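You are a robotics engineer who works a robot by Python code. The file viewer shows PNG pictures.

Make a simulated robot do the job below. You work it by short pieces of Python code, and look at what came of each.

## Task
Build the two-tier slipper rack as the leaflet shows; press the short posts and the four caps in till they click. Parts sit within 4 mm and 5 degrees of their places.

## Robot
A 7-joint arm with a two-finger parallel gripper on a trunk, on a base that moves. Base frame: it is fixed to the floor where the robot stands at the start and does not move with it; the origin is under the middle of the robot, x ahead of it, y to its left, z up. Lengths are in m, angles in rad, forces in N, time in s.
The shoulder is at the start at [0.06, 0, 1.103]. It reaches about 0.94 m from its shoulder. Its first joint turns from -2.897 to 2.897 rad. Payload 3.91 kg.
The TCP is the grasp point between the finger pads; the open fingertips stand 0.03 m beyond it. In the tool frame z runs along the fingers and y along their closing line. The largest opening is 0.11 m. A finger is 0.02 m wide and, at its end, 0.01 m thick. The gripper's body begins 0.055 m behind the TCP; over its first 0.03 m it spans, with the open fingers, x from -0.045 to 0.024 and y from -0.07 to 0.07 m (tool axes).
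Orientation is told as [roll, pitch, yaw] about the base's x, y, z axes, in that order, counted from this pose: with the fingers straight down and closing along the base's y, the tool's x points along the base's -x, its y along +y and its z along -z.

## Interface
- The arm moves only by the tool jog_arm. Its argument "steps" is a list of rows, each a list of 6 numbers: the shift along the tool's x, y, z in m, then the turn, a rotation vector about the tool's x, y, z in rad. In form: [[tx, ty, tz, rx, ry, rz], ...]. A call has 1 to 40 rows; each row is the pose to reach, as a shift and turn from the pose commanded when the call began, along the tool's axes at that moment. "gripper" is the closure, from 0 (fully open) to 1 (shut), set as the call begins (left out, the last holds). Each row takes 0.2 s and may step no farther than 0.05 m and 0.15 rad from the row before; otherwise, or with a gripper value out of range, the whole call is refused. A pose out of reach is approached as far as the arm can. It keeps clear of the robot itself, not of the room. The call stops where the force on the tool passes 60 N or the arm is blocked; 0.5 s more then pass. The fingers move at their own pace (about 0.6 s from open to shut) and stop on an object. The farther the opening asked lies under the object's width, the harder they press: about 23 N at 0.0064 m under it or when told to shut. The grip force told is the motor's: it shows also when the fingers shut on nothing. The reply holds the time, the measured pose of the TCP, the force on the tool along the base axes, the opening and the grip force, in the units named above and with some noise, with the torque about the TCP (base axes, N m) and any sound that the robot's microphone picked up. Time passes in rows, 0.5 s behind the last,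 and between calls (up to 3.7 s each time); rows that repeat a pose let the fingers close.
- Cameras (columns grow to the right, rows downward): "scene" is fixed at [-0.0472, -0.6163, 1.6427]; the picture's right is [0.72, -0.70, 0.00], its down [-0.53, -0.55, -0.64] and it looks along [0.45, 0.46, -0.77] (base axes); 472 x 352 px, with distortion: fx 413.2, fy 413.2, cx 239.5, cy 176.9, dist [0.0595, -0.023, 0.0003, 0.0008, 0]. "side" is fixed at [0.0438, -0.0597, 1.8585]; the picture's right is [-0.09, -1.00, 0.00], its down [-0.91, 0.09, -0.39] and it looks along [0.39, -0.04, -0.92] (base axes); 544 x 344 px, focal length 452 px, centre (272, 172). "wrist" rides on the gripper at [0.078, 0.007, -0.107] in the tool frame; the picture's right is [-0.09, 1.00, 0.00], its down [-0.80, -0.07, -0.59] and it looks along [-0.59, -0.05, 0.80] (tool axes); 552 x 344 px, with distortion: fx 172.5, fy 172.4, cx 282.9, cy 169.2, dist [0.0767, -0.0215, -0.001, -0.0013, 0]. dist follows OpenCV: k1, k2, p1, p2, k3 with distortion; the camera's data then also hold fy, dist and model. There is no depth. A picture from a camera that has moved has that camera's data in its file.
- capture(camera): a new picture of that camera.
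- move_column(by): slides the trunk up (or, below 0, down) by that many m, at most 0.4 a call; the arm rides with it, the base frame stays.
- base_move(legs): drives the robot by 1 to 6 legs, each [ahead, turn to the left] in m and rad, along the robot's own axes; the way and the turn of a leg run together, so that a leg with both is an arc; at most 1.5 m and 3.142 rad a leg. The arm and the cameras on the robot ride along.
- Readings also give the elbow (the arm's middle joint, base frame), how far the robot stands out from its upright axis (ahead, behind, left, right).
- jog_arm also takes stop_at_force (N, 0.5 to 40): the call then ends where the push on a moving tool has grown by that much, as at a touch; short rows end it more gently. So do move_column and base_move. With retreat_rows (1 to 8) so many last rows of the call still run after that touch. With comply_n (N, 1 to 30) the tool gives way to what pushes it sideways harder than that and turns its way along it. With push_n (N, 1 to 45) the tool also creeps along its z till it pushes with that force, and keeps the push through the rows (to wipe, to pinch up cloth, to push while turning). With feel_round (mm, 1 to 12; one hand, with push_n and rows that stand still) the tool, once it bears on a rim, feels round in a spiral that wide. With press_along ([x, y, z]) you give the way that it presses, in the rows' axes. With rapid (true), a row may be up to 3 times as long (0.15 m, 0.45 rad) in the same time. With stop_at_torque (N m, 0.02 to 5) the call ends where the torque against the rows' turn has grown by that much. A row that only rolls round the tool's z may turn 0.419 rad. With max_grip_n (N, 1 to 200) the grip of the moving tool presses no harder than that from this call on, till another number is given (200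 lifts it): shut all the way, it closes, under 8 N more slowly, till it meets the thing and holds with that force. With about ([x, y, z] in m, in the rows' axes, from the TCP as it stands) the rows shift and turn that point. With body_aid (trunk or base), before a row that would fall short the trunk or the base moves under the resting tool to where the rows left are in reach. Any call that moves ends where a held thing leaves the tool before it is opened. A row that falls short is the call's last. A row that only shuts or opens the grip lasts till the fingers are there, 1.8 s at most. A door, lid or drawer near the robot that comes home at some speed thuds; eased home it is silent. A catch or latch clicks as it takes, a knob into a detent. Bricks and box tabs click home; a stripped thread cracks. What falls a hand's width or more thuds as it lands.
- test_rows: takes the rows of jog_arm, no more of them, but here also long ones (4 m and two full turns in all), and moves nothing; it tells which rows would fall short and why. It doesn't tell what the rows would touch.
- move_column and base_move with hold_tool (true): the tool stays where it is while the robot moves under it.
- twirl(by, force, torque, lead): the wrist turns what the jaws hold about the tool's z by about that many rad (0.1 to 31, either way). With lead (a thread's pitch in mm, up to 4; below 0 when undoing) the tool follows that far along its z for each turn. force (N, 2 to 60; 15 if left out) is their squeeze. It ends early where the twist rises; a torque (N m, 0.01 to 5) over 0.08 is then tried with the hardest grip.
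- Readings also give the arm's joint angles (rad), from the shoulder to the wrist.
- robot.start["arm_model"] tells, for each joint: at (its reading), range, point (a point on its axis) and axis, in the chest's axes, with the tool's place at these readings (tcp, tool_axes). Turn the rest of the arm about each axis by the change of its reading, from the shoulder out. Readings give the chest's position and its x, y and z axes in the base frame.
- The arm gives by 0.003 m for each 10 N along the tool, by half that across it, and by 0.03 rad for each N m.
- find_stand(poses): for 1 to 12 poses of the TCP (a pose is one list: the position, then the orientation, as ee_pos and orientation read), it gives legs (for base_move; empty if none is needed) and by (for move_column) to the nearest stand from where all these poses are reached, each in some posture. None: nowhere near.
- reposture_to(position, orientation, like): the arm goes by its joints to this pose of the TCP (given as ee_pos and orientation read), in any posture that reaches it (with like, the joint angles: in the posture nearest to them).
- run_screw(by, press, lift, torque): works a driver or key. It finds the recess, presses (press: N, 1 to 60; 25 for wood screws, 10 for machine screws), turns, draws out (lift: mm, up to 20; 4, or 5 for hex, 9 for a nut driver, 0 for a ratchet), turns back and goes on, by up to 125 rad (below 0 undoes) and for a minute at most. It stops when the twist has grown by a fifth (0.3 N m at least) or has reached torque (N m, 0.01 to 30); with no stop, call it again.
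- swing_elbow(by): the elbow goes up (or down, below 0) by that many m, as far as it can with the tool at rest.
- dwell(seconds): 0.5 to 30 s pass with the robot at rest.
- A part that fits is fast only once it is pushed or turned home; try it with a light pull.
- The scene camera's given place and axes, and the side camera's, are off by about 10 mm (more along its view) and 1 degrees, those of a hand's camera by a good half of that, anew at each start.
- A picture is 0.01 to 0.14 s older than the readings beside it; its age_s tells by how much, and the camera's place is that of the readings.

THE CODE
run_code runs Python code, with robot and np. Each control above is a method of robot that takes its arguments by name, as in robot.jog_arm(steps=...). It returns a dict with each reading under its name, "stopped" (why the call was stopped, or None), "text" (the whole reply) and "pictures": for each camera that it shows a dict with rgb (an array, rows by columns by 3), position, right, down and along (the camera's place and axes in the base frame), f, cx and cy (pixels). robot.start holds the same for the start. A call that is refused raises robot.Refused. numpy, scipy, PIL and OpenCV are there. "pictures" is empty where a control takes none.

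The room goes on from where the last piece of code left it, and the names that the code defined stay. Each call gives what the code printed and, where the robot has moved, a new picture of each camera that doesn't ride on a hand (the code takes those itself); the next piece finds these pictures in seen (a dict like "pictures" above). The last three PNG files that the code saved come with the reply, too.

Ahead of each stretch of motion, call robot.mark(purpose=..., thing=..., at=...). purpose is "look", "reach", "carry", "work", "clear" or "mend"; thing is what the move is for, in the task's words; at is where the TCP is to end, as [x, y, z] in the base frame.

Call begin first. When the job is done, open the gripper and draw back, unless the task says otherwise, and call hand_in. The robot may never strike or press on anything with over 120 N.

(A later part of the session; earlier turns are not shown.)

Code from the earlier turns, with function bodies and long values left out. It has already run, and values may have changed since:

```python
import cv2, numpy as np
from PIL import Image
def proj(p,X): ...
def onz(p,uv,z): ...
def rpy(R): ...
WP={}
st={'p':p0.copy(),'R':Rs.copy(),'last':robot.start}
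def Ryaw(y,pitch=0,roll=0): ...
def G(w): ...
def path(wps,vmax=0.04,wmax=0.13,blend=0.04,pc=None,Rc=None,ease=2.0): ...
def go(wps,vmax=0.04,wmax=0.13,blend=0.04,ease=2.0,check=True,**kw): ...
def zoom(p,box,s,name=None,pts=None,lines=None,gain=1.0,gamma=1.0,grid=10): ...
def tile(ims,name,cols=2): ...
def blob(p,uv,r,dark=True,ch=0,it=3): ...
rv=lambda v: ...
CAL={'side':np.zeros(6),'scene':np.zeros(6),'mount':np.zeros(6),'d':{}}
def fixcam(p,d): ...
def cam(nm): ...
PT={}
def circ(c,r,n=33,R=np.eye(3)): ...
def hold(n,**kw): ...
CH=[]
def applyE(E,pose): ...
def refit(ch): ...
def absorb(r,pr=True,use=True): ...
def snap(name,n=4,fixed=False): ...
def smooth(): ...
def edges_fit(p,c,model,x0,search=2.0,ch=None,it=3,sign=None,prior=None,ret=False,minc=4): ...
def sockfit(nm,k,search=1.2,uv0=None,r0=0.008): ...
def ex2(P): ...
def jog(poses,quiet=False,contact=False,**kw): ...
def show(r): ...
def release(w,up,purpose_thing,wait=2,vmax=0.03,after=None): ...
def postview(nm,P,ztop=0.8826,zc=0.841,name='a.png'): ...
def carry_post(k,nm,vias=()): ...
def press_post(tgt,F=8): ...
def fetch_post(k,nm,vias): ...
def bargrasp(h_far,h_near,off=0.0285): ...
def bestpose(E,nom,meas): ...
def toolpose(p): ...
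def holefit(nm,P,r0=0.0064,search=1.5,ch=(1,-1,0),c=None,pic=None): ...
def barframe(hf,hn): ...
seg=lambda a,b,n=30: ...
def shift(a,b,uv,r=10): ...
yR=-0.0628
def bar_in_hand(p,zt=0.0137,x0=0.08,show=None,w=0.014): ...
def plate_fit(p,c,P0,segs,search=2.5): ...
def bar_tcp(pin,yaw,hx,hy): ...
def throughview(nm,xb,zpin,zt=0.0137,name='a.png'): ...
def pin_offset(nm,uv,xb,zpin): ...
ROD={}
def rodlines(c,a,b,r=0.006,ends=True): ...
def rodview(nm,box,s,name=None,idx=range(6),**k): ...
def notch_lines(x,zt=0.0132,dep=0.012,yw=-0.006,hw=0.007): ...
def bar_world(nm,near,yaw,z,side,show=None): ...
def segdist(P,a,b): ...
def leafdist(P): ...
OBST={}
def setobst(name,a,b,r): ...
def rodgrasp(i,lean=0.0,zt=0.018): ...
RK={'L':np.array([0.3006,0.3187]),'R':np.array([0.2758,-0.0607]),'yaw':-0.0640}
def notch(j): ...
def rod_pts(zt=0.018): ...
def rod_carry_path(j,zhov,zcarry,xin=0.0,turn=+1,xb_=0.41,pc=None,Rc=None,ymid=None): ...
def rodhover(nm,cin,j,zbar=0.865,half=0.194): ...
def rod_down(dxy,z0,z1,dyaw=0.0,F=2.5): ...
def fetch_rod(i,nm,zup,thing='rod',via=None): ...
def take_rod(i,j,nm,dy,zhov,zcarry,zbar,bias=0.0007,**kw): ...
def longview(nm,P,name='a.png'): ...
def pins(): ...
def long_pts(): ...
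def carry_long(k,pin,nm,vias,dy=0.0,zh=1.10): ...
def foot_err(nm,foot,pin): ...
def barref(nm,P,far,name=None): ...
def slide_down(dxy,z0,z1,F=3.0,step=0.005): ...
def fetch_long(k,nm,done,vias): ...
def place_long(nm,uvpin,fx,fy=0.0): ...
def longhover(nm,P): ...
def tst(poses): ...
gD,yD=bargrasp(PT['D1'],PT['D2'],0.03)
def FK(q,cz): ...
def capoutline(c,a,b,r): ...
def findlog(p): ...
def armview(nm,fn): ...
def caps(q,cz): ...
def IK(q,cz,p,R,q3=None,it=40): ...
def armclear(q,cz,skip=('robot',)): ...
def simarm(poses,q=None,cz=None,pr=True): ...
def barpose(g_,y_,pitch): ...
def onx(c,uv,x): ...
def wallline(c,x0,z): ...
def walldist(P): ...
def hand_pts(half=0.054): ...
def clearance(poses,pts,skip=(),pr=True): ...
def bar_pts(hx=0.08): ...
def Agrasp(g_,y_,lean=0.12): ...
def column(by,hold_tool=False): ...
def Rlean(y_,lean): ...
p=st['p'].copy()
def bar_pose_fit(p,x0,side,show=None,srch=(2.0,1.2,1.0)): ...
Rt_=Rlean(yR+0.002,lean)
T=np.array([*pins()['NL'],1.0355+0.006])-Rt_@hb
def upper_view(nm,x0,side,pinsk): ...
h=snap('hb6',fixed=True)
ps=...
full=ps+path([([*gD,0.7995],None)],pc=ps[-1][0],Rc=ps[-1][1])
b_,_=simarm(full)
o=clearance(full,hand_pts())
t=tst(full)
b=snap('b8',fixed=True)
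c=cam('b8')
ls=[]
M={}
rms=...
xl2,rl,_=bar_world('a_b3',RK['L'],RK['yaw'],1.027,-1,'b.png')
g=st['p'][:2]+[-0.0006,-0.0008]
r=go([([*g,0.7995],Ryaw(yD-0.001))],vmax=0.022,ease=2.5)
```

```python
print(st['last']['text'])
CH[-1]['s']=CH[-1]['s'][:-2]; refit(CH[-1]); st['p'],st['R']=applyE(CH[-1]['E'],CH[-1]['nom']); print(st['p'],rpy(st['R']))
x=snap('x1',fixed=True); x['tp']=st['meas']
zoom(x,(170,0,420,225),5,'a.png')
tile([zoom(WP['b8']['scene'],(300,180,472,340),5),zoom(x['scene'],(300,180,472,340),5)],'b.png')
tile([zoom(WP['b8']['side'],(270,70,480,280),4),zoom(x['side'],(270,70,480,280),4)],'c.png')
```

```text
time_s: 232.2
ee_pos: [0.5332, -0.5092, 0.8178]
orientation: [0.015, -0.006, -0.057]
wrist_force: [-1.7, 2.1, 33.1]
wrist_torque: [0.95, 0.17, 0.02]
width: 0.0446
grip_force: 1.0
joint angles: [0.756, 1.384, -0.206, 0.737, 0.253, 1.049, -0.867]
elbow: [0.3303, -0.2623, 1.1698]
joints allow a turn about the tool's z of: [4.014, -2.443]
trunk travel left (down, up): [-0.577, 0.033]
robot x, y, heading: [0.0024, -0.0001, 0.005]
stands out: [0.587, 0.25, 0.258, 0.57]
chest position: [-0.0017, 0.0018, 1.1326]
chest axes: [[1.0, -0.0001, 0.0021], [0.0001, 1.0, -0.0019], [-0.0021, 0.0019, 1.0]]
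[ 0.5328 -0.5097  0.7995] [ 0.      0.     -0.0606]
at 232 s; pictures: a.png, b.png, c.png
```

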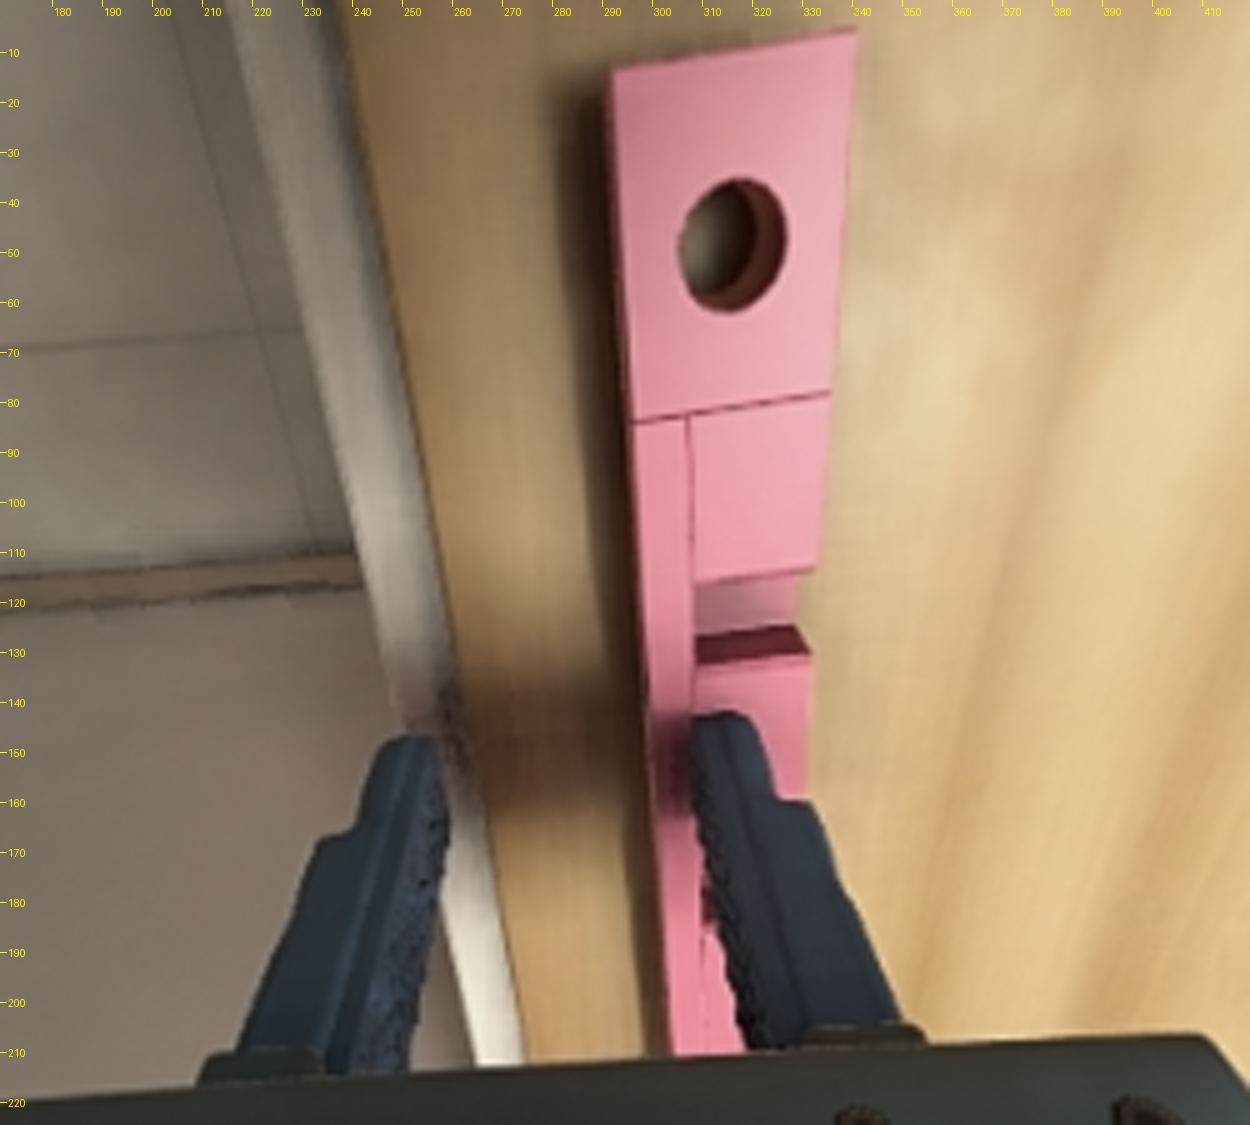

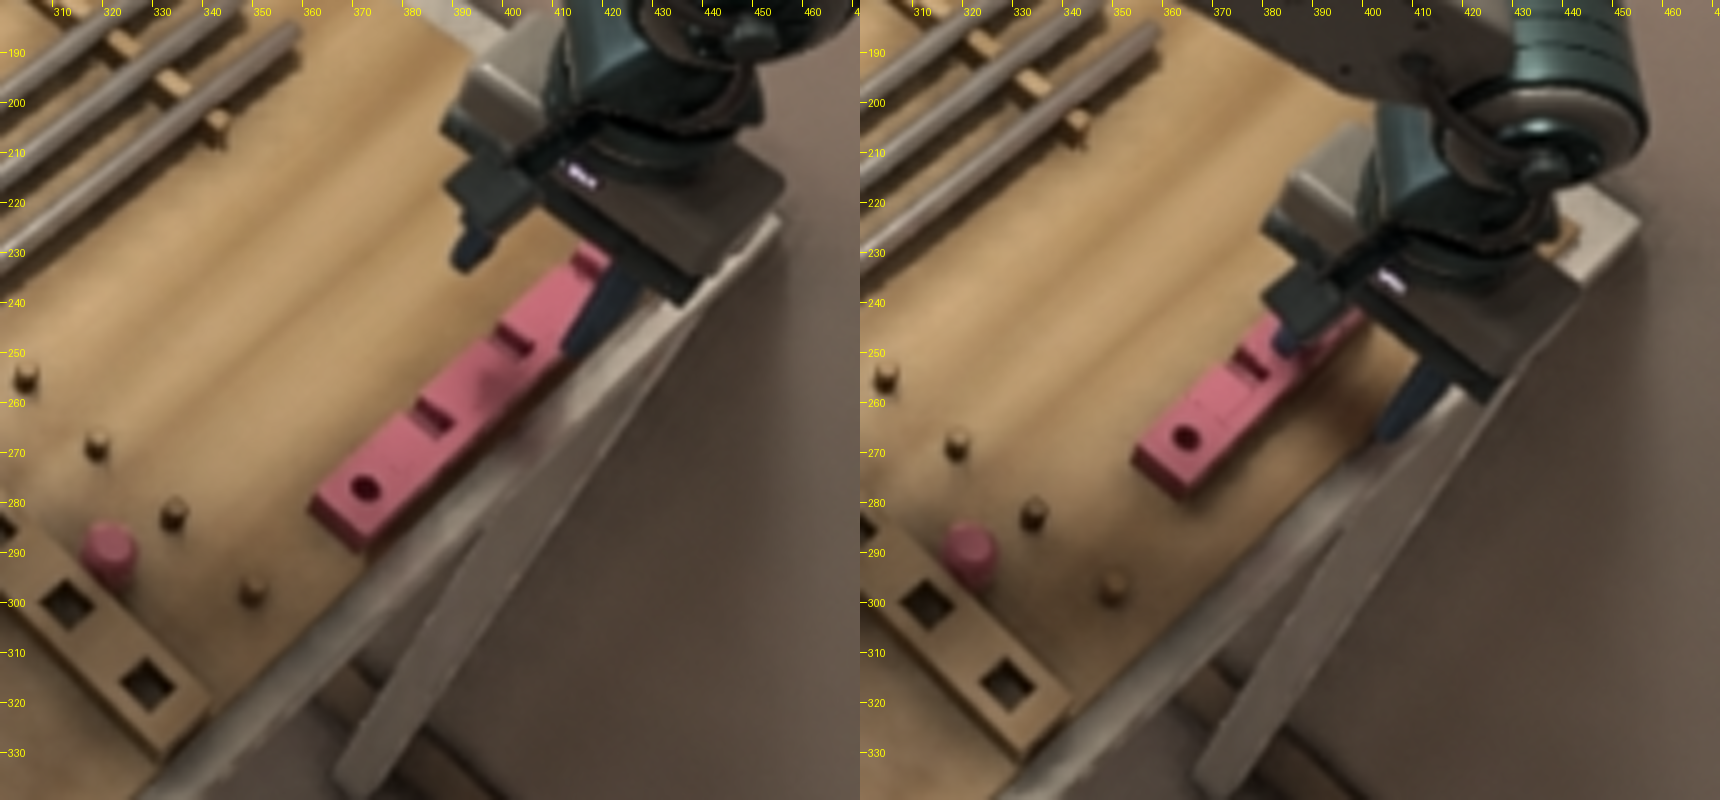

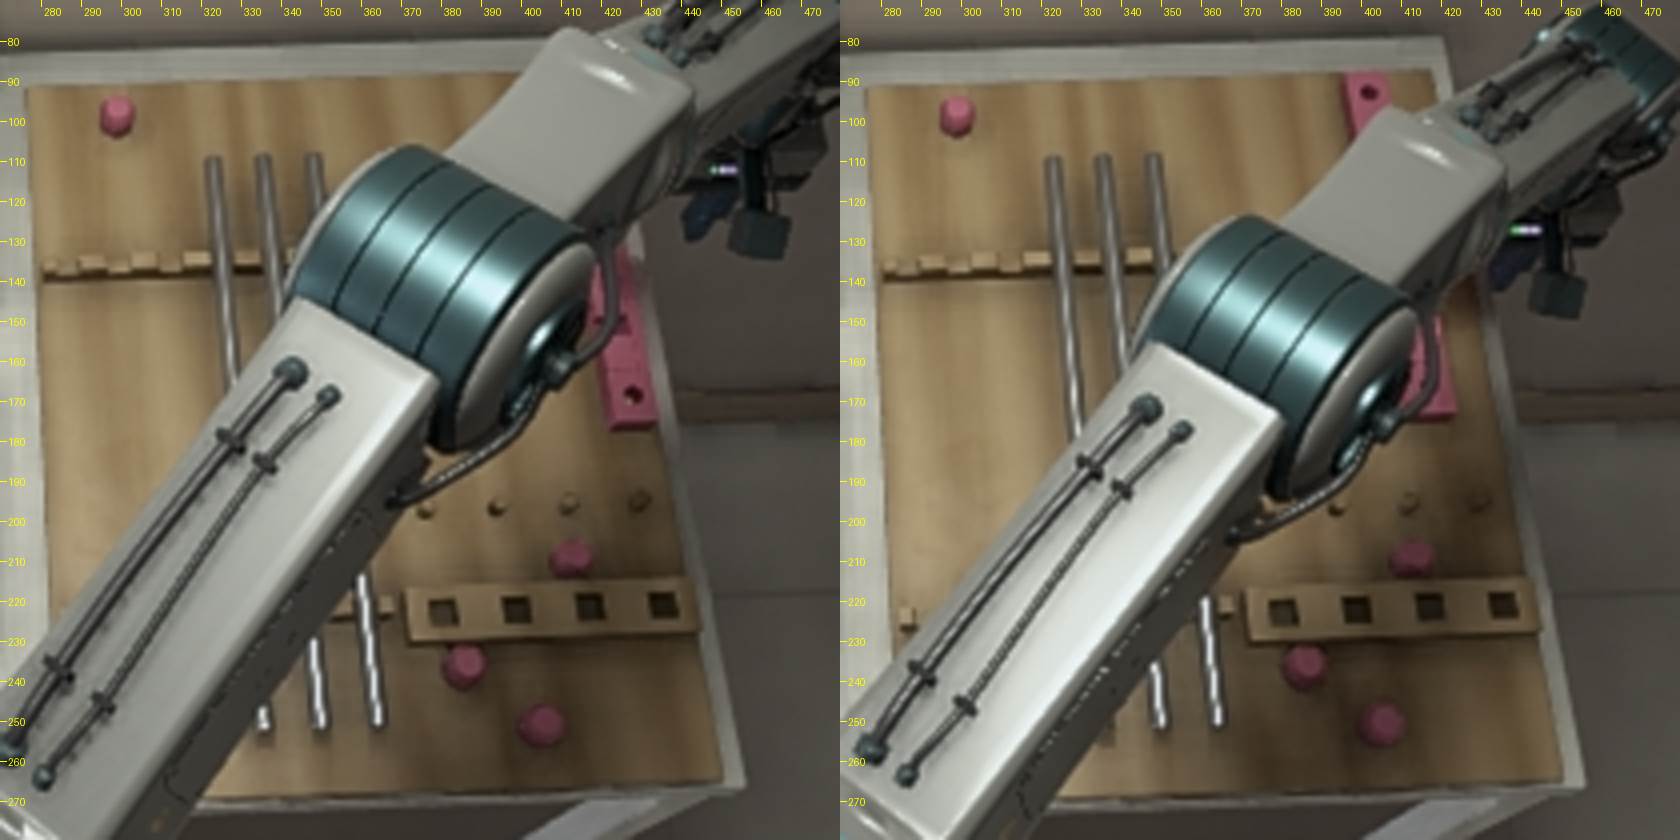

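```python
cs=fixcam(x['scene'],CAL['scene']); cd=fixcam(x['side'],CAL['side'])
n_=onz(cs,[blob(x['scene'],(365,267.2),4.2)],0.7855)[0]; f_=onz(cd,[blob(x['side'],(402,93),3.4)],0.7855)[0]; nw=onz(cam('x1'),[(316.3,48.3)],0.7855)[0]
print(n_,nw,f_,np.linalg.norm(f_-n_))
PT['D2']=(n_+nw)/2; PT['D1']=f_; gD,yD=bargrasp(PT['D1'],PT['D2'],0.03); print(gD,yD)
robot.mark(purpose='mend',thing='side bar',at=[*gD,0.7995])
p=st['p'].copy()
go([([p[0],p[1],0.838],None),([*gD,0.838],Ryaw(yD)),([*gD,0.828],None)],vmax=0.014,blend=[0.008,0.005],ease=1.5)
b=snap('b10',fixed=True); c=cam('b10')
x_,rms,uv=holefit('b10',PT['D2'],ch=(1,0,0),search=2.5); print(x_,rms,toolpose(b)[0],rpy(toolpose(b)[1]))
xw,rw,_=bar_world('b10',x_[:2],yD,0.7855,1,'a.png'); print(xw,rw)
```

```text
[ 0.4607 -0.4785  0.7855] [ 0.4612 -0.4774  0.7855] [ 0.6812 -0.4845  0.7855] 0.22055422248194945
[ 0.5411 -0.4803] -0.029939819084805752
t 234.1 pos [0.5412, -0.4791, 0.8293] ori [-0.001, 0.003, -0.027] F [-0.4, 0.8, 0.7] T [-0.02, 0.02, 0.01] w 0.044 g 0.1
   q [0.677, 1.281, -0.246, 0.927, 0.284, 0.965, -0.89] elbow [0.3454, -0.2444, 1.203] chest z 1.1313 []
   est [ 0.5413 -0.4802  0.8282] [-0.0002  0.0003 -0.0295] ee- [0.1 1.2 1.3] cam- [1.5 0.6 1.4] rot [0.9 2.9 3.7]
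[ 0.4609 -0.4769  0.0067] 0.19479488906122716 [ 0.5413 -0.4797  0.8288] [ 0.0008  0.0029 -0.0262]
[ 0.4604 -0.4768 -0.0307] 0.23481494705555617
at 234 s; pictures: scene, side, a.png
```

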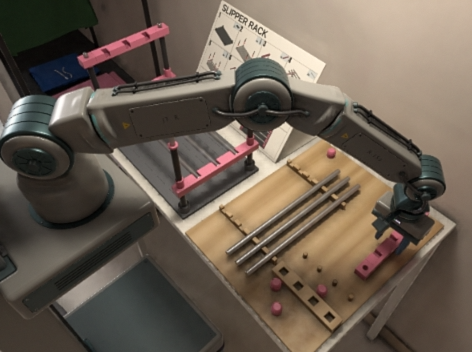

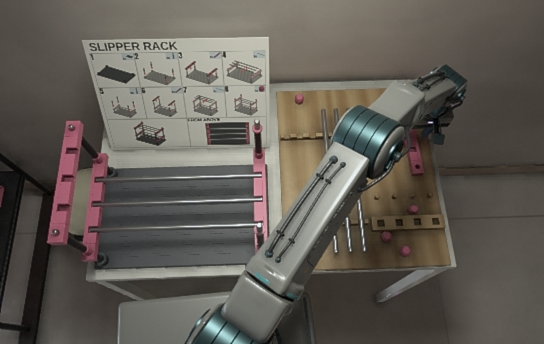

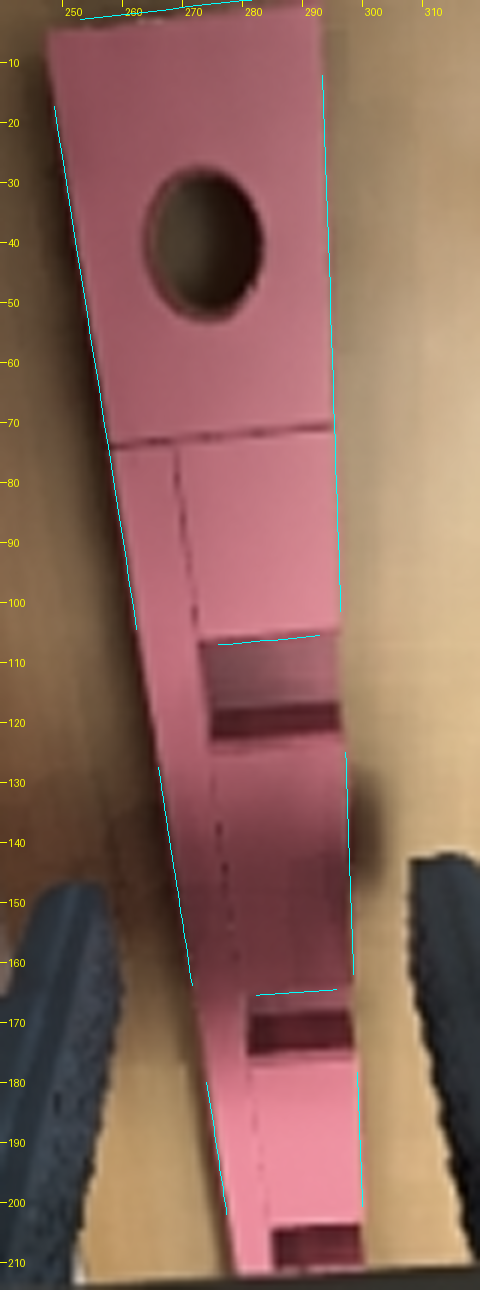

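```python
robot.mark(purpose='reach',thing='side bar',at=[*gD,0.7995])
g=st['p'][:2]+[-0.0003,0.0004]; R_=Ryaw(-0.0325)
r=jog([(np.array([*g,z]),R_) for z in np.linspace(0.823,0.799,6)],stop_at_force=5)
assert r['stopped'] is None and np.linalg.norm(r['wrist_force'])<3
b=snap('b11'); xd,rms,od,Rbd=bar_pose_fit(b,[0.080,0,0.0137,0,0,0],1); print('before grip',xd,rms); assert rms<0.5 and abs(xd[1])<0.002
r=hold(1,gripper=1.0,contact=True); assert 0.025<r['width']<0.029
b=snap('b9'); xd,rms,od,Rbd=bar_pose_fit(b,[0.080,0,0.0137,0,0,0],1); print('in hand',xd,rms,toolpose(b)[0])
Rt_=Ryaw(yR); T=np.array([*pins()['NR'],1.035+0.006])-Rt_@[xd[0],xd[1],0.0342]; print(T)
robot.mark(purpose='carry',thing='side bar',at=[T[0],T[1],1.04])
p=st['p'].copy()
ps=path([(p+[0,0,0.07],None),([0.44,-0.27,1.115],Rt_),(T+[0,0,0.04],None),(T,None)],blend=[0.04,0.08,0.025],vmax=0.038,ease=3)
b_,_=simarm(ps); o=clearance(ps[:-3],bar_pts()); clearance(ps,hand_pts()); t=tst(ps+[(T-[0,0,.04],Rt_)]); print(t)
assert b_[0]>0.035 and 'every' in t and min([v[0] for v in o.values()]+[1])>0.018
jog(ps); h=snap('hb7',fixed=True)
near,far=upper_view('hb7',xd,1,('NR','FR'))
```

```text
t 235.7 pos [0.5395, -0.4802, 0.7996] ori [0.0, 0.004, -0.035] F [-0.6, 0.0, 0.4] T [-0.01, 0.02, 0.0] w 0.044 g 0.0
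   q [0.682, 1.34, -0.241, 0.892, 0.288, 0.939, -0.878] elbow [0.3468, -0.2463, 1.1829] chest z 1.1313 []
   est [ 0.5408 -0.48    0.7993] [-0.0003  0.0003 -0.0327] ee- [-1.5 -0.4  0.6] cam- [-0.2 -0.9  0.6] rot [ 0.3  3.5 -2.8]
before grip [ 0.0802 -0.0004  0.0151  0.0021 -0.0061 -0.0028] 0.2639906643734028
t 236.3 pos [0.5396, -0.4803, 0.7996] ori [0.0, 0.004, -0.035] F [0.4, 0.1, 0.1] T [0.02, 0.08, 0.01] w 0.027 g 22.9
   q [0.684, 1.34, -0.241, 0.89, 0.288, 0.941, -0.878] elbow [0.3468, -0.2463, 1.1829] chest z 1.1313 ['mean force: [0.18, -0.03, 0.07]']
   est [ 0.5408 -0.48    0.7993] [-0.0003  0.0003 -0.0327] ee- [-1.2 -0.3  0.3] cam- [ 0.  -0.9  0.2] rot [ 0.7  3.  -2.5]
in hand [ 0.0803 -0.0007  0.015  -0.0032 -0.0063 -0.003 ] 0.2600231130831207 [ 0.5402 -0.4802  0.7994]
[ 0.356  -0.065   1.0752]
arm (0.1, 'upper', 'kNR', 0) ik err 0.0 q end [ 0.01 -0.   -0.21  2.4  -0.    0.75 -0.15] elbow [ 0.097 -0.008  1.511]
clearance 18 {'kFR': (0.043, 17), 'kNR': (0.043, 17), 'wall': (0.052, 0)}
clearance 21 {}
every row is in reach
t 240.9 pos [0.3548, -0.0639, 1.0743] ori [-0.004, 0.002, -0.063] F [0.7, -0.1, -0.8] T [-0.01, 0.03, 0.02] w 0.027 g 22.7
   q [0.054, -0.002, -0.157, 2.398, -0.005, 0.745, -0.143] elbow [0.0947, -0.0062, 1.5112] chest z 1.1313 []
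   est [ 0.356  -0.0648  1.0752] [-0.0003  0.0001 -0.0629] ee- [-1.2  1.1 -0.9] cam- [0.4 0.  0.3] rot [-3.7  1.4  0.4]
in hand [ 0.0803 -0.0007  0.0143  0.0002 -0.0068  0.0044] 0.31 tool [ 0.3557 -0.065   1.075 ] [-0.0038  0.0012 -0.0624]
bar rpy [-0.004   0.0056 -0.0556]
near hole [ 0.2753 -0.0608  1.0409] [ 0.2758 -0.0607] far hole [ 0.4945 -0.0729  1.0396] [ 0.4949 -0.0747]
pin on axis would be at [[270.9927  41.1341]]
at 241 s; pictures: scene, side, a.png, b.png
```

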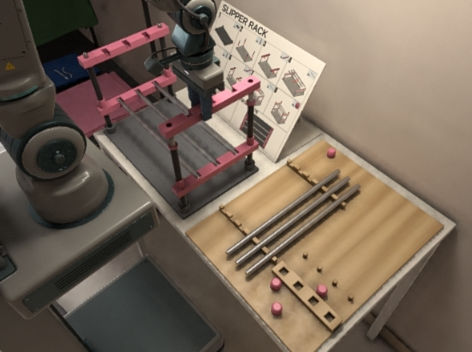

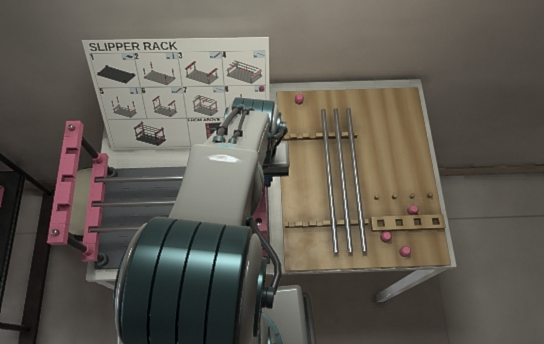

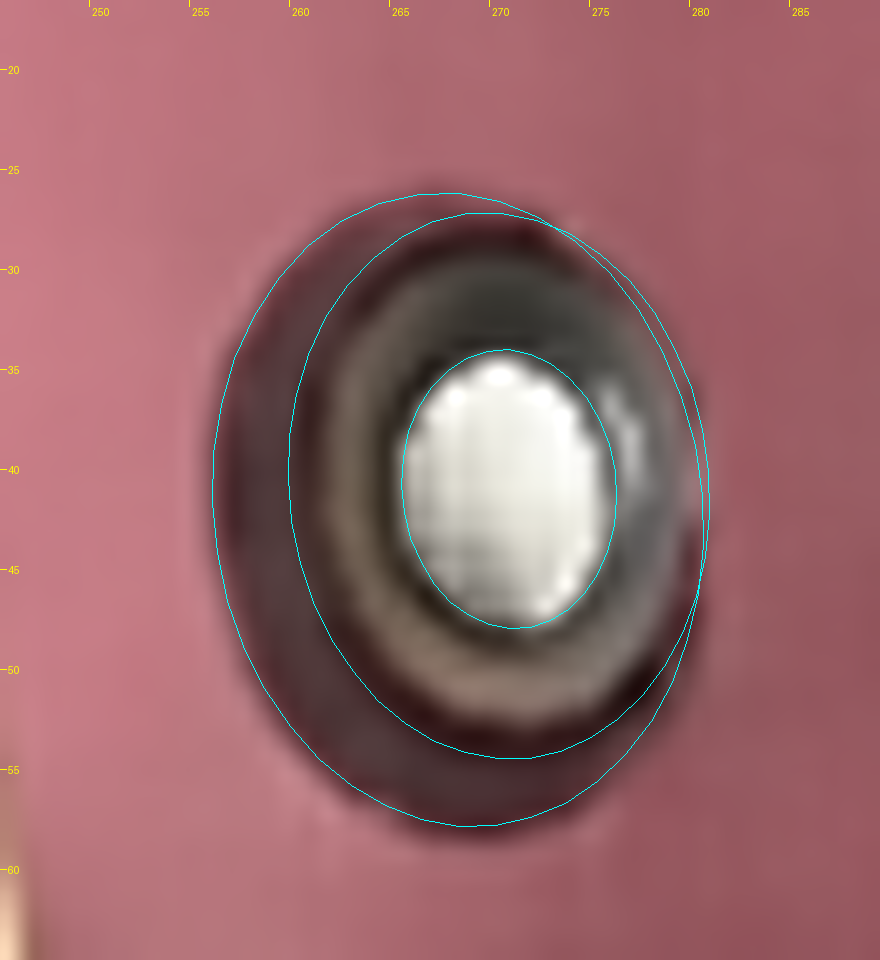

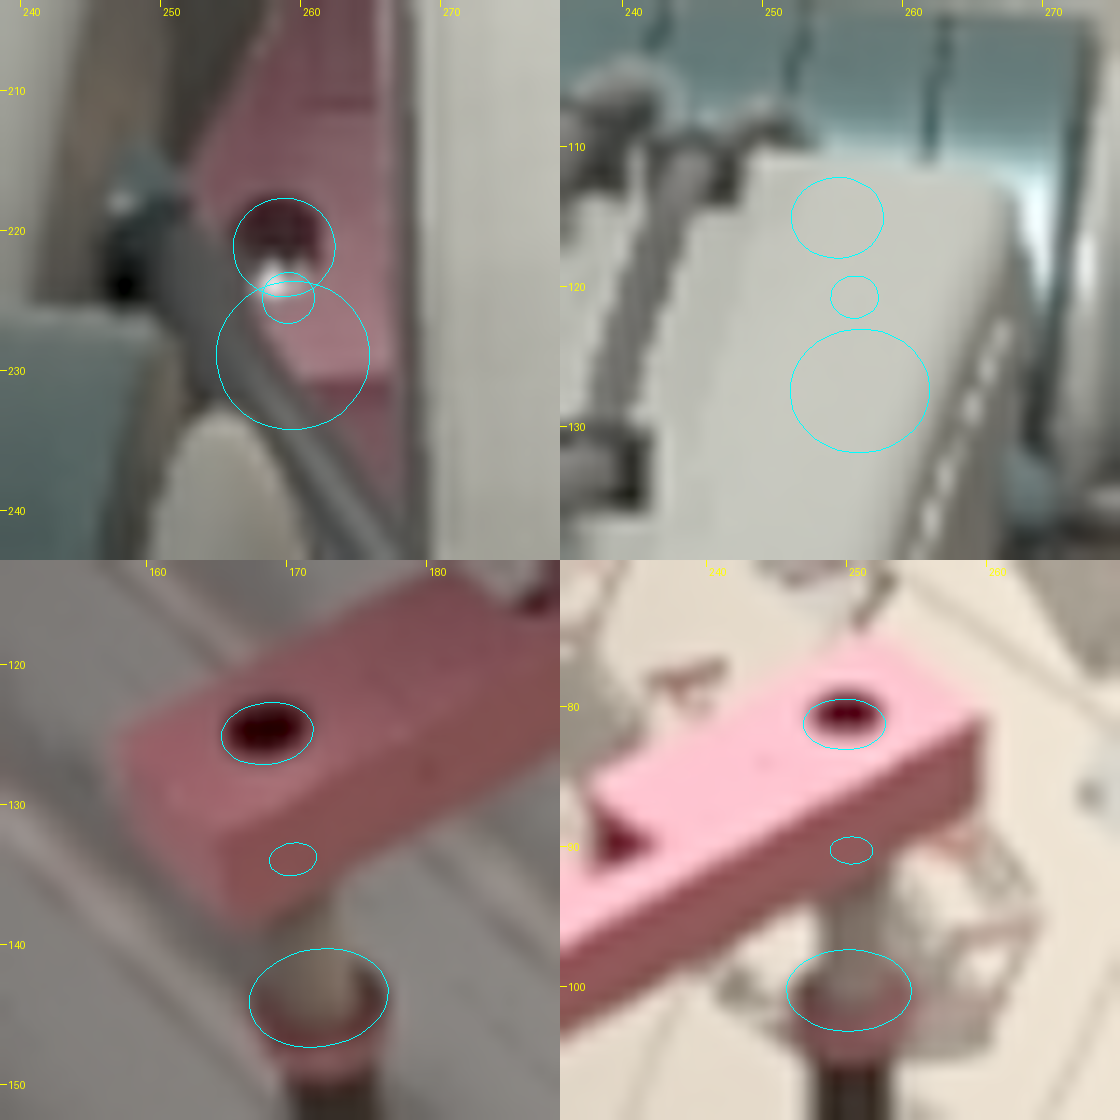

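```python
T2=st['p'][:2]+[0.0,-0.0007]; R_=rv([0,0,-0.0075])@st['R']
r=jog([(np.array([*T2,z]),R_) for z in [1.074,1.072]+list(np.arange(1.068,1.034,-0.0045))],stop_at_force=3.0)
h=snap('hb8',fixed=True)
tile([zoom(h['scene'],(145,65,275,175),8,gamma=.8),zoom(h,(235,10,315,120),8)],'a.png')
print(bar_pose_fit(h,xd,1)[:2])
```

```text
t 243.7 pos [0.3555, -0.0658, 1.0383] ori [-0.005, 0.001, -0.07] F [0.5, 0.2, 1.2] T [0.02, 0.03, -0.01] w 0.027 g 22.8
   q [0.061, 0.084, -0.159, 2.44, 0.016, 0.621, -0.162] elbow [0.1301, -0.0093, 1.5087] chest z 1.1312 ["stopped in row 10: the force on the tool changed by as much as was asked; the commanded pose now lies on the row's line, as far along as the tool got"]
   est [ 0.356  -0.0655  1.0391] [-0.0003  0.0001 -0.0704] ee- [-0.5 -0.3 -0.8] cam- [ 0.4 -0.1  0.8] rot [-3.7  1.7 -1.5]
(array([ 0.0804, -0.0007,  0.0147, -0.0165, -0.0088, -0.0009]), np.float64(0.34201454316996116))
at 244 s; pictures: scene, side
```

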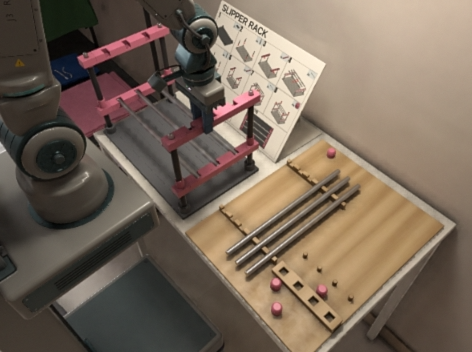

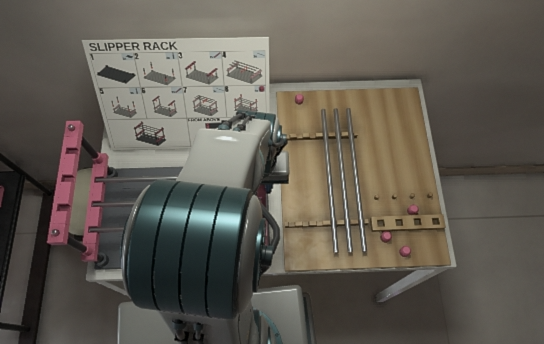

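```python
setobst('upR',[.258,-.059,1.015],[.514,-.0755,1.015],.017)
def fetch_rod2(i,nm,thing,vias,up=0.035):
    release(0.025 if thing=='rod' else 0.036,up,thing); snap('a_'+nm,fixed=True)
    gp,gR=rodgrasp(i); robot.mark(purpose='reach',thing='rod',at=list(gp))
    ps=path([(v,R) for v,R in vias]+[(gp+[0,0,0.12],gR),(gp+[0,0,0.03],None)],vmax=0.038,wmax=0.135,blend=[0.04]*len(vias)+[0.04],ease=3)
    full=ps+[(gp,gR)]; b_,_=simarm(full); o=clearance(full[2:],hand_pts()); t=tst(full); assert 'every' in t,t
    assert b_[0]>0.035 and min([v[0] for v in o.values()]+[1])>0.018
    jog(ps,gripper=G(0.025)); g=snap(nm+'h',fixed=True); print('at rod',toolpose(g)[0]-gp,rpy(toolpose(g)[1])-rpy(gR))
    c=cam(nm+'h'); a,b=ROD[i]; m_=(a+b)/2; d=(b-a)/np.linalg.norm(b-a)
    zoom(g,(190,0,380,220),5,'a.png',lines=rodlines(c,m_-d*0.1,m_+d*0.1,ends=False))
    cs=fixcam(g['scene'],CAL['scene']); cd=fixcam(g['side'],CAL['side']); ims=[]
    for p_,cc in[(g['scene'],cs),(g['side'],cd)]:
        for e in ROD[i]:
            uv=proj(cc,e)[0]; ims.append(zoom(p_,(uv[0]-12,uv[1]-12,uv[0]+12,uv[1]+12),16,lines=rodlines(cc,*ROD[i]),gamma=.7))
    tile(ims,'b.png',4)
fetch_rod2(3,'r4','side bar',[([0.39,-0.16,1.095],Ryaw(yR))],up=0.055)
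xr2,rr,_=bar_world('a_r4',RK['R'],RK['yaw'],1.0255,1,'c.png'); xl2,rl,_=bar_world('a_b3',RK['L'],RK['yaw'],1.0255,-1); print(xr2,rr,xl2,rl)
```

```text
t 245.4 pos [0.3552, -0.0651, 1.0937] ori [-0.005, 0.001, -0.07] F [0.3, -0.3, 0.4] T [0.01, 0.01, 0.03] w 0.0364 g 0.0
   q [0.056, -0.04, -0.155, 2.368, -0.014, 0.813, -0.131] elbow [0.0832, -0.0086, 1.5139] chest z 1.1313 []
   est [ 0.356  -0.0654  1.0941] [-0.0004  0.0002 -0.0703] ee- [-0.8  0.4 -0.4] cam- [-0.2 -0.4  0.3] rot [-3.9  1.1 -0.2]
arm (0.106, 'fore', 'upR', 14) ik err 0.0 q end [ 0.46  0.93 -0.12  1.91  0.3   0.32 -0.76] elbow [ 0.35 -0.15  1.33]
clearance 13 {'upR': (0.038, 0)}
t 248.6 pos [0.4564, -0.248, 0.8332] ori [-0.003, 0.003, -0.062] F [0.0, -0.1, -0.5] T [-0.04, -0.01, 0.01] w 0.0255 g 0.0
   q [0.459, 0.855, -0.122, 1.939, 0.253, 0.363, -0.716] elbow [0.3373, -0.1417, 1.3544] chest z 1.1313 []
   est [ 0.4559 -0.2484  0.8339] [-0.0003  0.0004 -0.064 ] ee- [ 0.6  0.5 -0.8] cam- [ 0.4 -0.  -0.9] rot [-2.6  3.1  1.8]
at rod [ 0.     -0.0001  0.0295] [-0.0028  0.003   0.0018]
[ 0.276  -0.0612 -0.0641] 0.5155748536918389 [ 0.3007  0.3182 -0.0628] 0.2163845906669947
at 249 s; pictures: scene, side, a.png, b.png, c.png
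```

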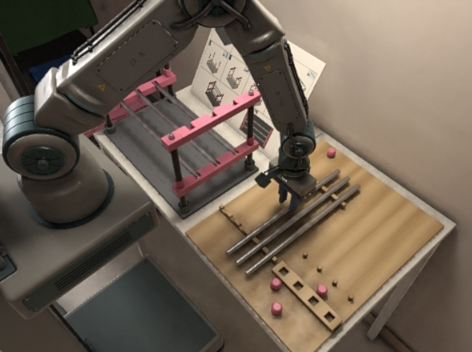

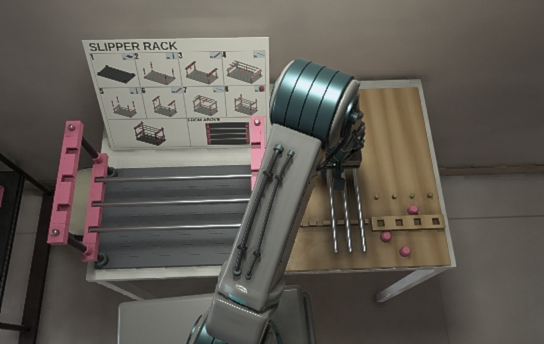

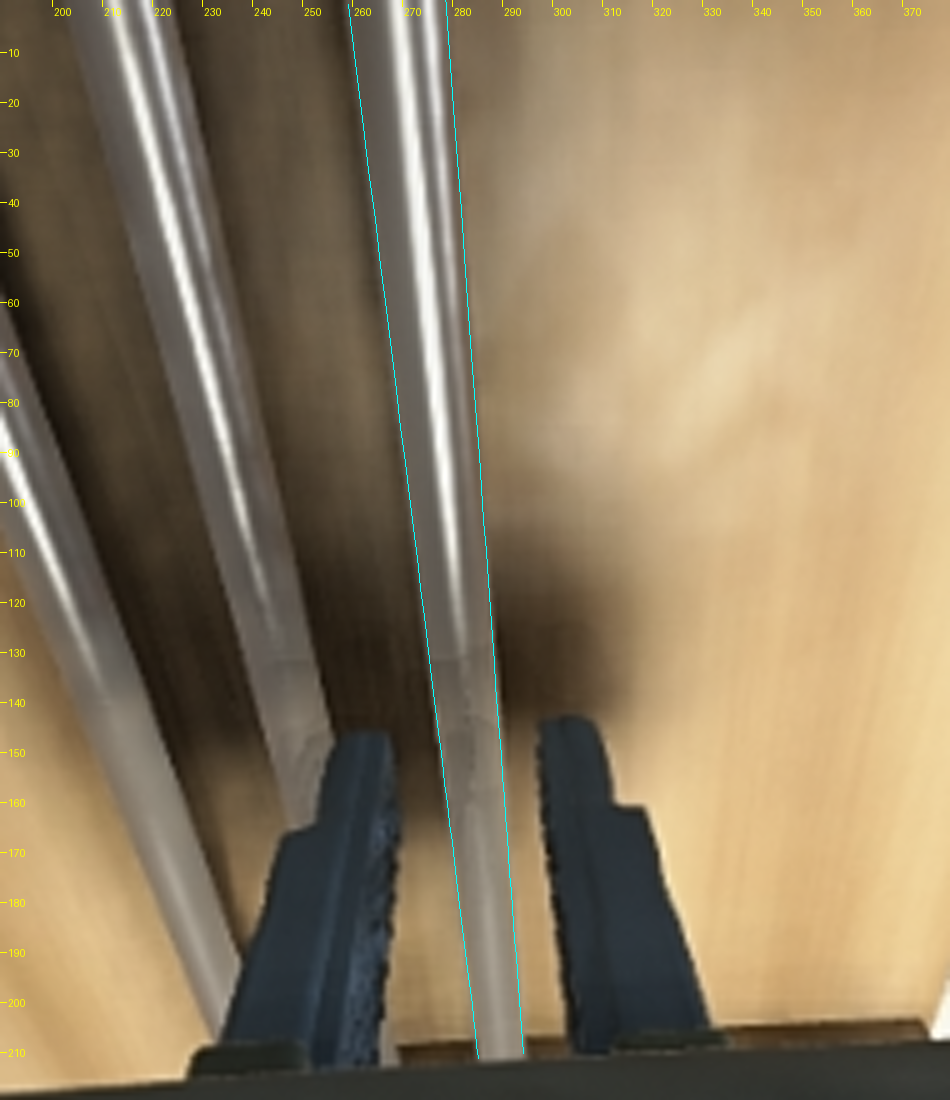

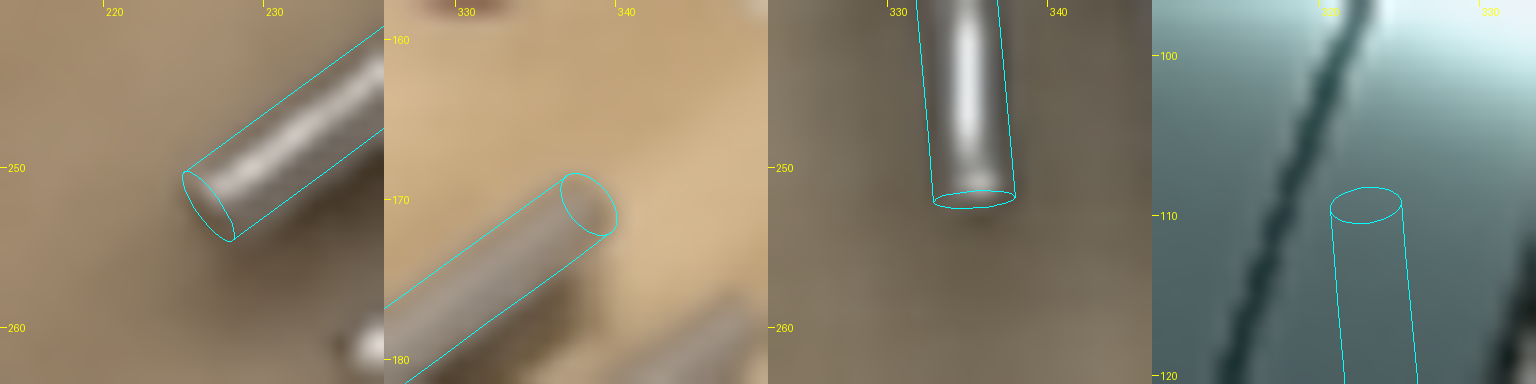

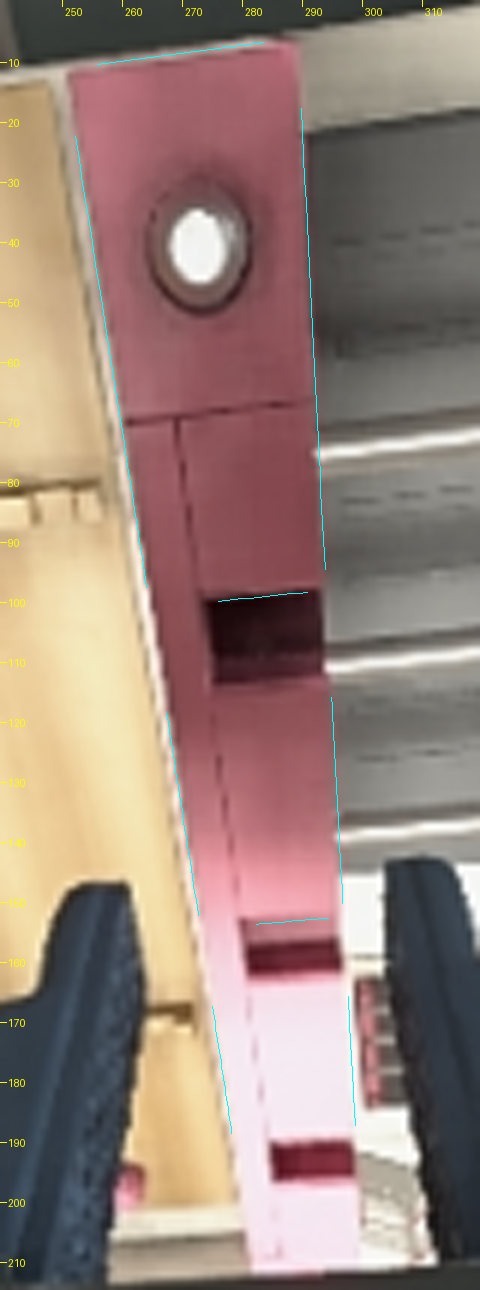

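```python
for k,v in OBST.items(): print(k,[np.round(x,4) for x in v])
print(RK); print(ROD)
print({k:np.round(v,4) for k,v in PT.items() if 'cap' in k})
p=snap('r3b',fixed=True)
Image.fromarray(p['rgb']).resize((1104,688),Image.BICUBIC).save('a.png')
Image.fromarray(p['side']['rgb']).resize((1088,688),Image.BICUBIC).save('b.png')
Image.fromarray(p['scene']['rgb']).resize((944,704),Image.BICUBIC).save('c.png')
```

```text
kFL [array([0.5197, 0.3047, 0.765 ]), array([0.5197, 0.3047, 1.028 ]), np.float64(0.011)]
kNL [array([0.3006, 0.3187, 0.765 ]), array([0.3006, 0.3187, 1.028 ]), np.float64(0.011)]
kFR [array([ 0.4949, -0.0747,  0.765 ]), array([ 0.4949, -0.0747,  1.028 ]), np.float64(0.011)]
kNR [array([ 0.2758, -0.0607,  0.765 ]), array([ 0.2758, -0.0607,  1.028 ]), np.float64(0.011)]
barL [array([0.283 , 0.3205, 0.855 ]), array([0.539, 0.304, 0.855]), np.float64(0.017)]
barR [array([ 0.258, -0.059,  0.855]), array([ 0.514 , -0.0755,  0.855 ]), np.float64(0.017)]
robot [array([0.06, 0.  , 0.9 ]), array([0.06, 0.  , 1.15]), np.float64(0.1)]
upL [array([0.283 , 0.3205, 1.017 ]), array([0.539, 0.304, 1.017]), np.float64(0.017)]
upR [array([ 0.258, -0.059,  1.015]), array([ 0.514 , -0.0755,  1.015 ]), np.float64(0.017)]
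{'L': array([0.3006, 0.3187]), 'R': array([ 0.2758, -0.0607]), 'yaw': -0.064}
{0: [array([ 0.2682, -0.1341,  0.786 ]), array([ 0.6559, -0.1587,  0.786 ])], 1: [array([ 0.2661, -0.1681,  0.786 ]), array([ 0.6538, -0.1928,  0.786 ])], 2: [array([ 0.2641, -0.2021,  0.786 ]), array([ 0.6517, -0.2269,  0.786 ])], 3: [array([ 0.262, -0.236,  0.786]), array([ 0.6496, -0.261 ,  0.786 ])], 4: [array([ 0.2599, -0.27  ,  0.786 ]), array([ 0.6475, -0.2951,  0.786 ])], 5: [array([ 0.2579, -0.3039,  0.786 ]), array([ 0.6454, -0.3292,  0.786 ])]}
{'cap1': array([ 0.6939, -0.2017,  0.788 ]), 'cap2': array([ 0.3513, -0.4441,  0.788 ]), 'cap3': array([ 0.29  , -0.3645,  0.7881]), 'cap4': array([ 0.2511, -0.4032,  0.788 ])}
at 249 s; pictures: a.png, b.png, c.png
```

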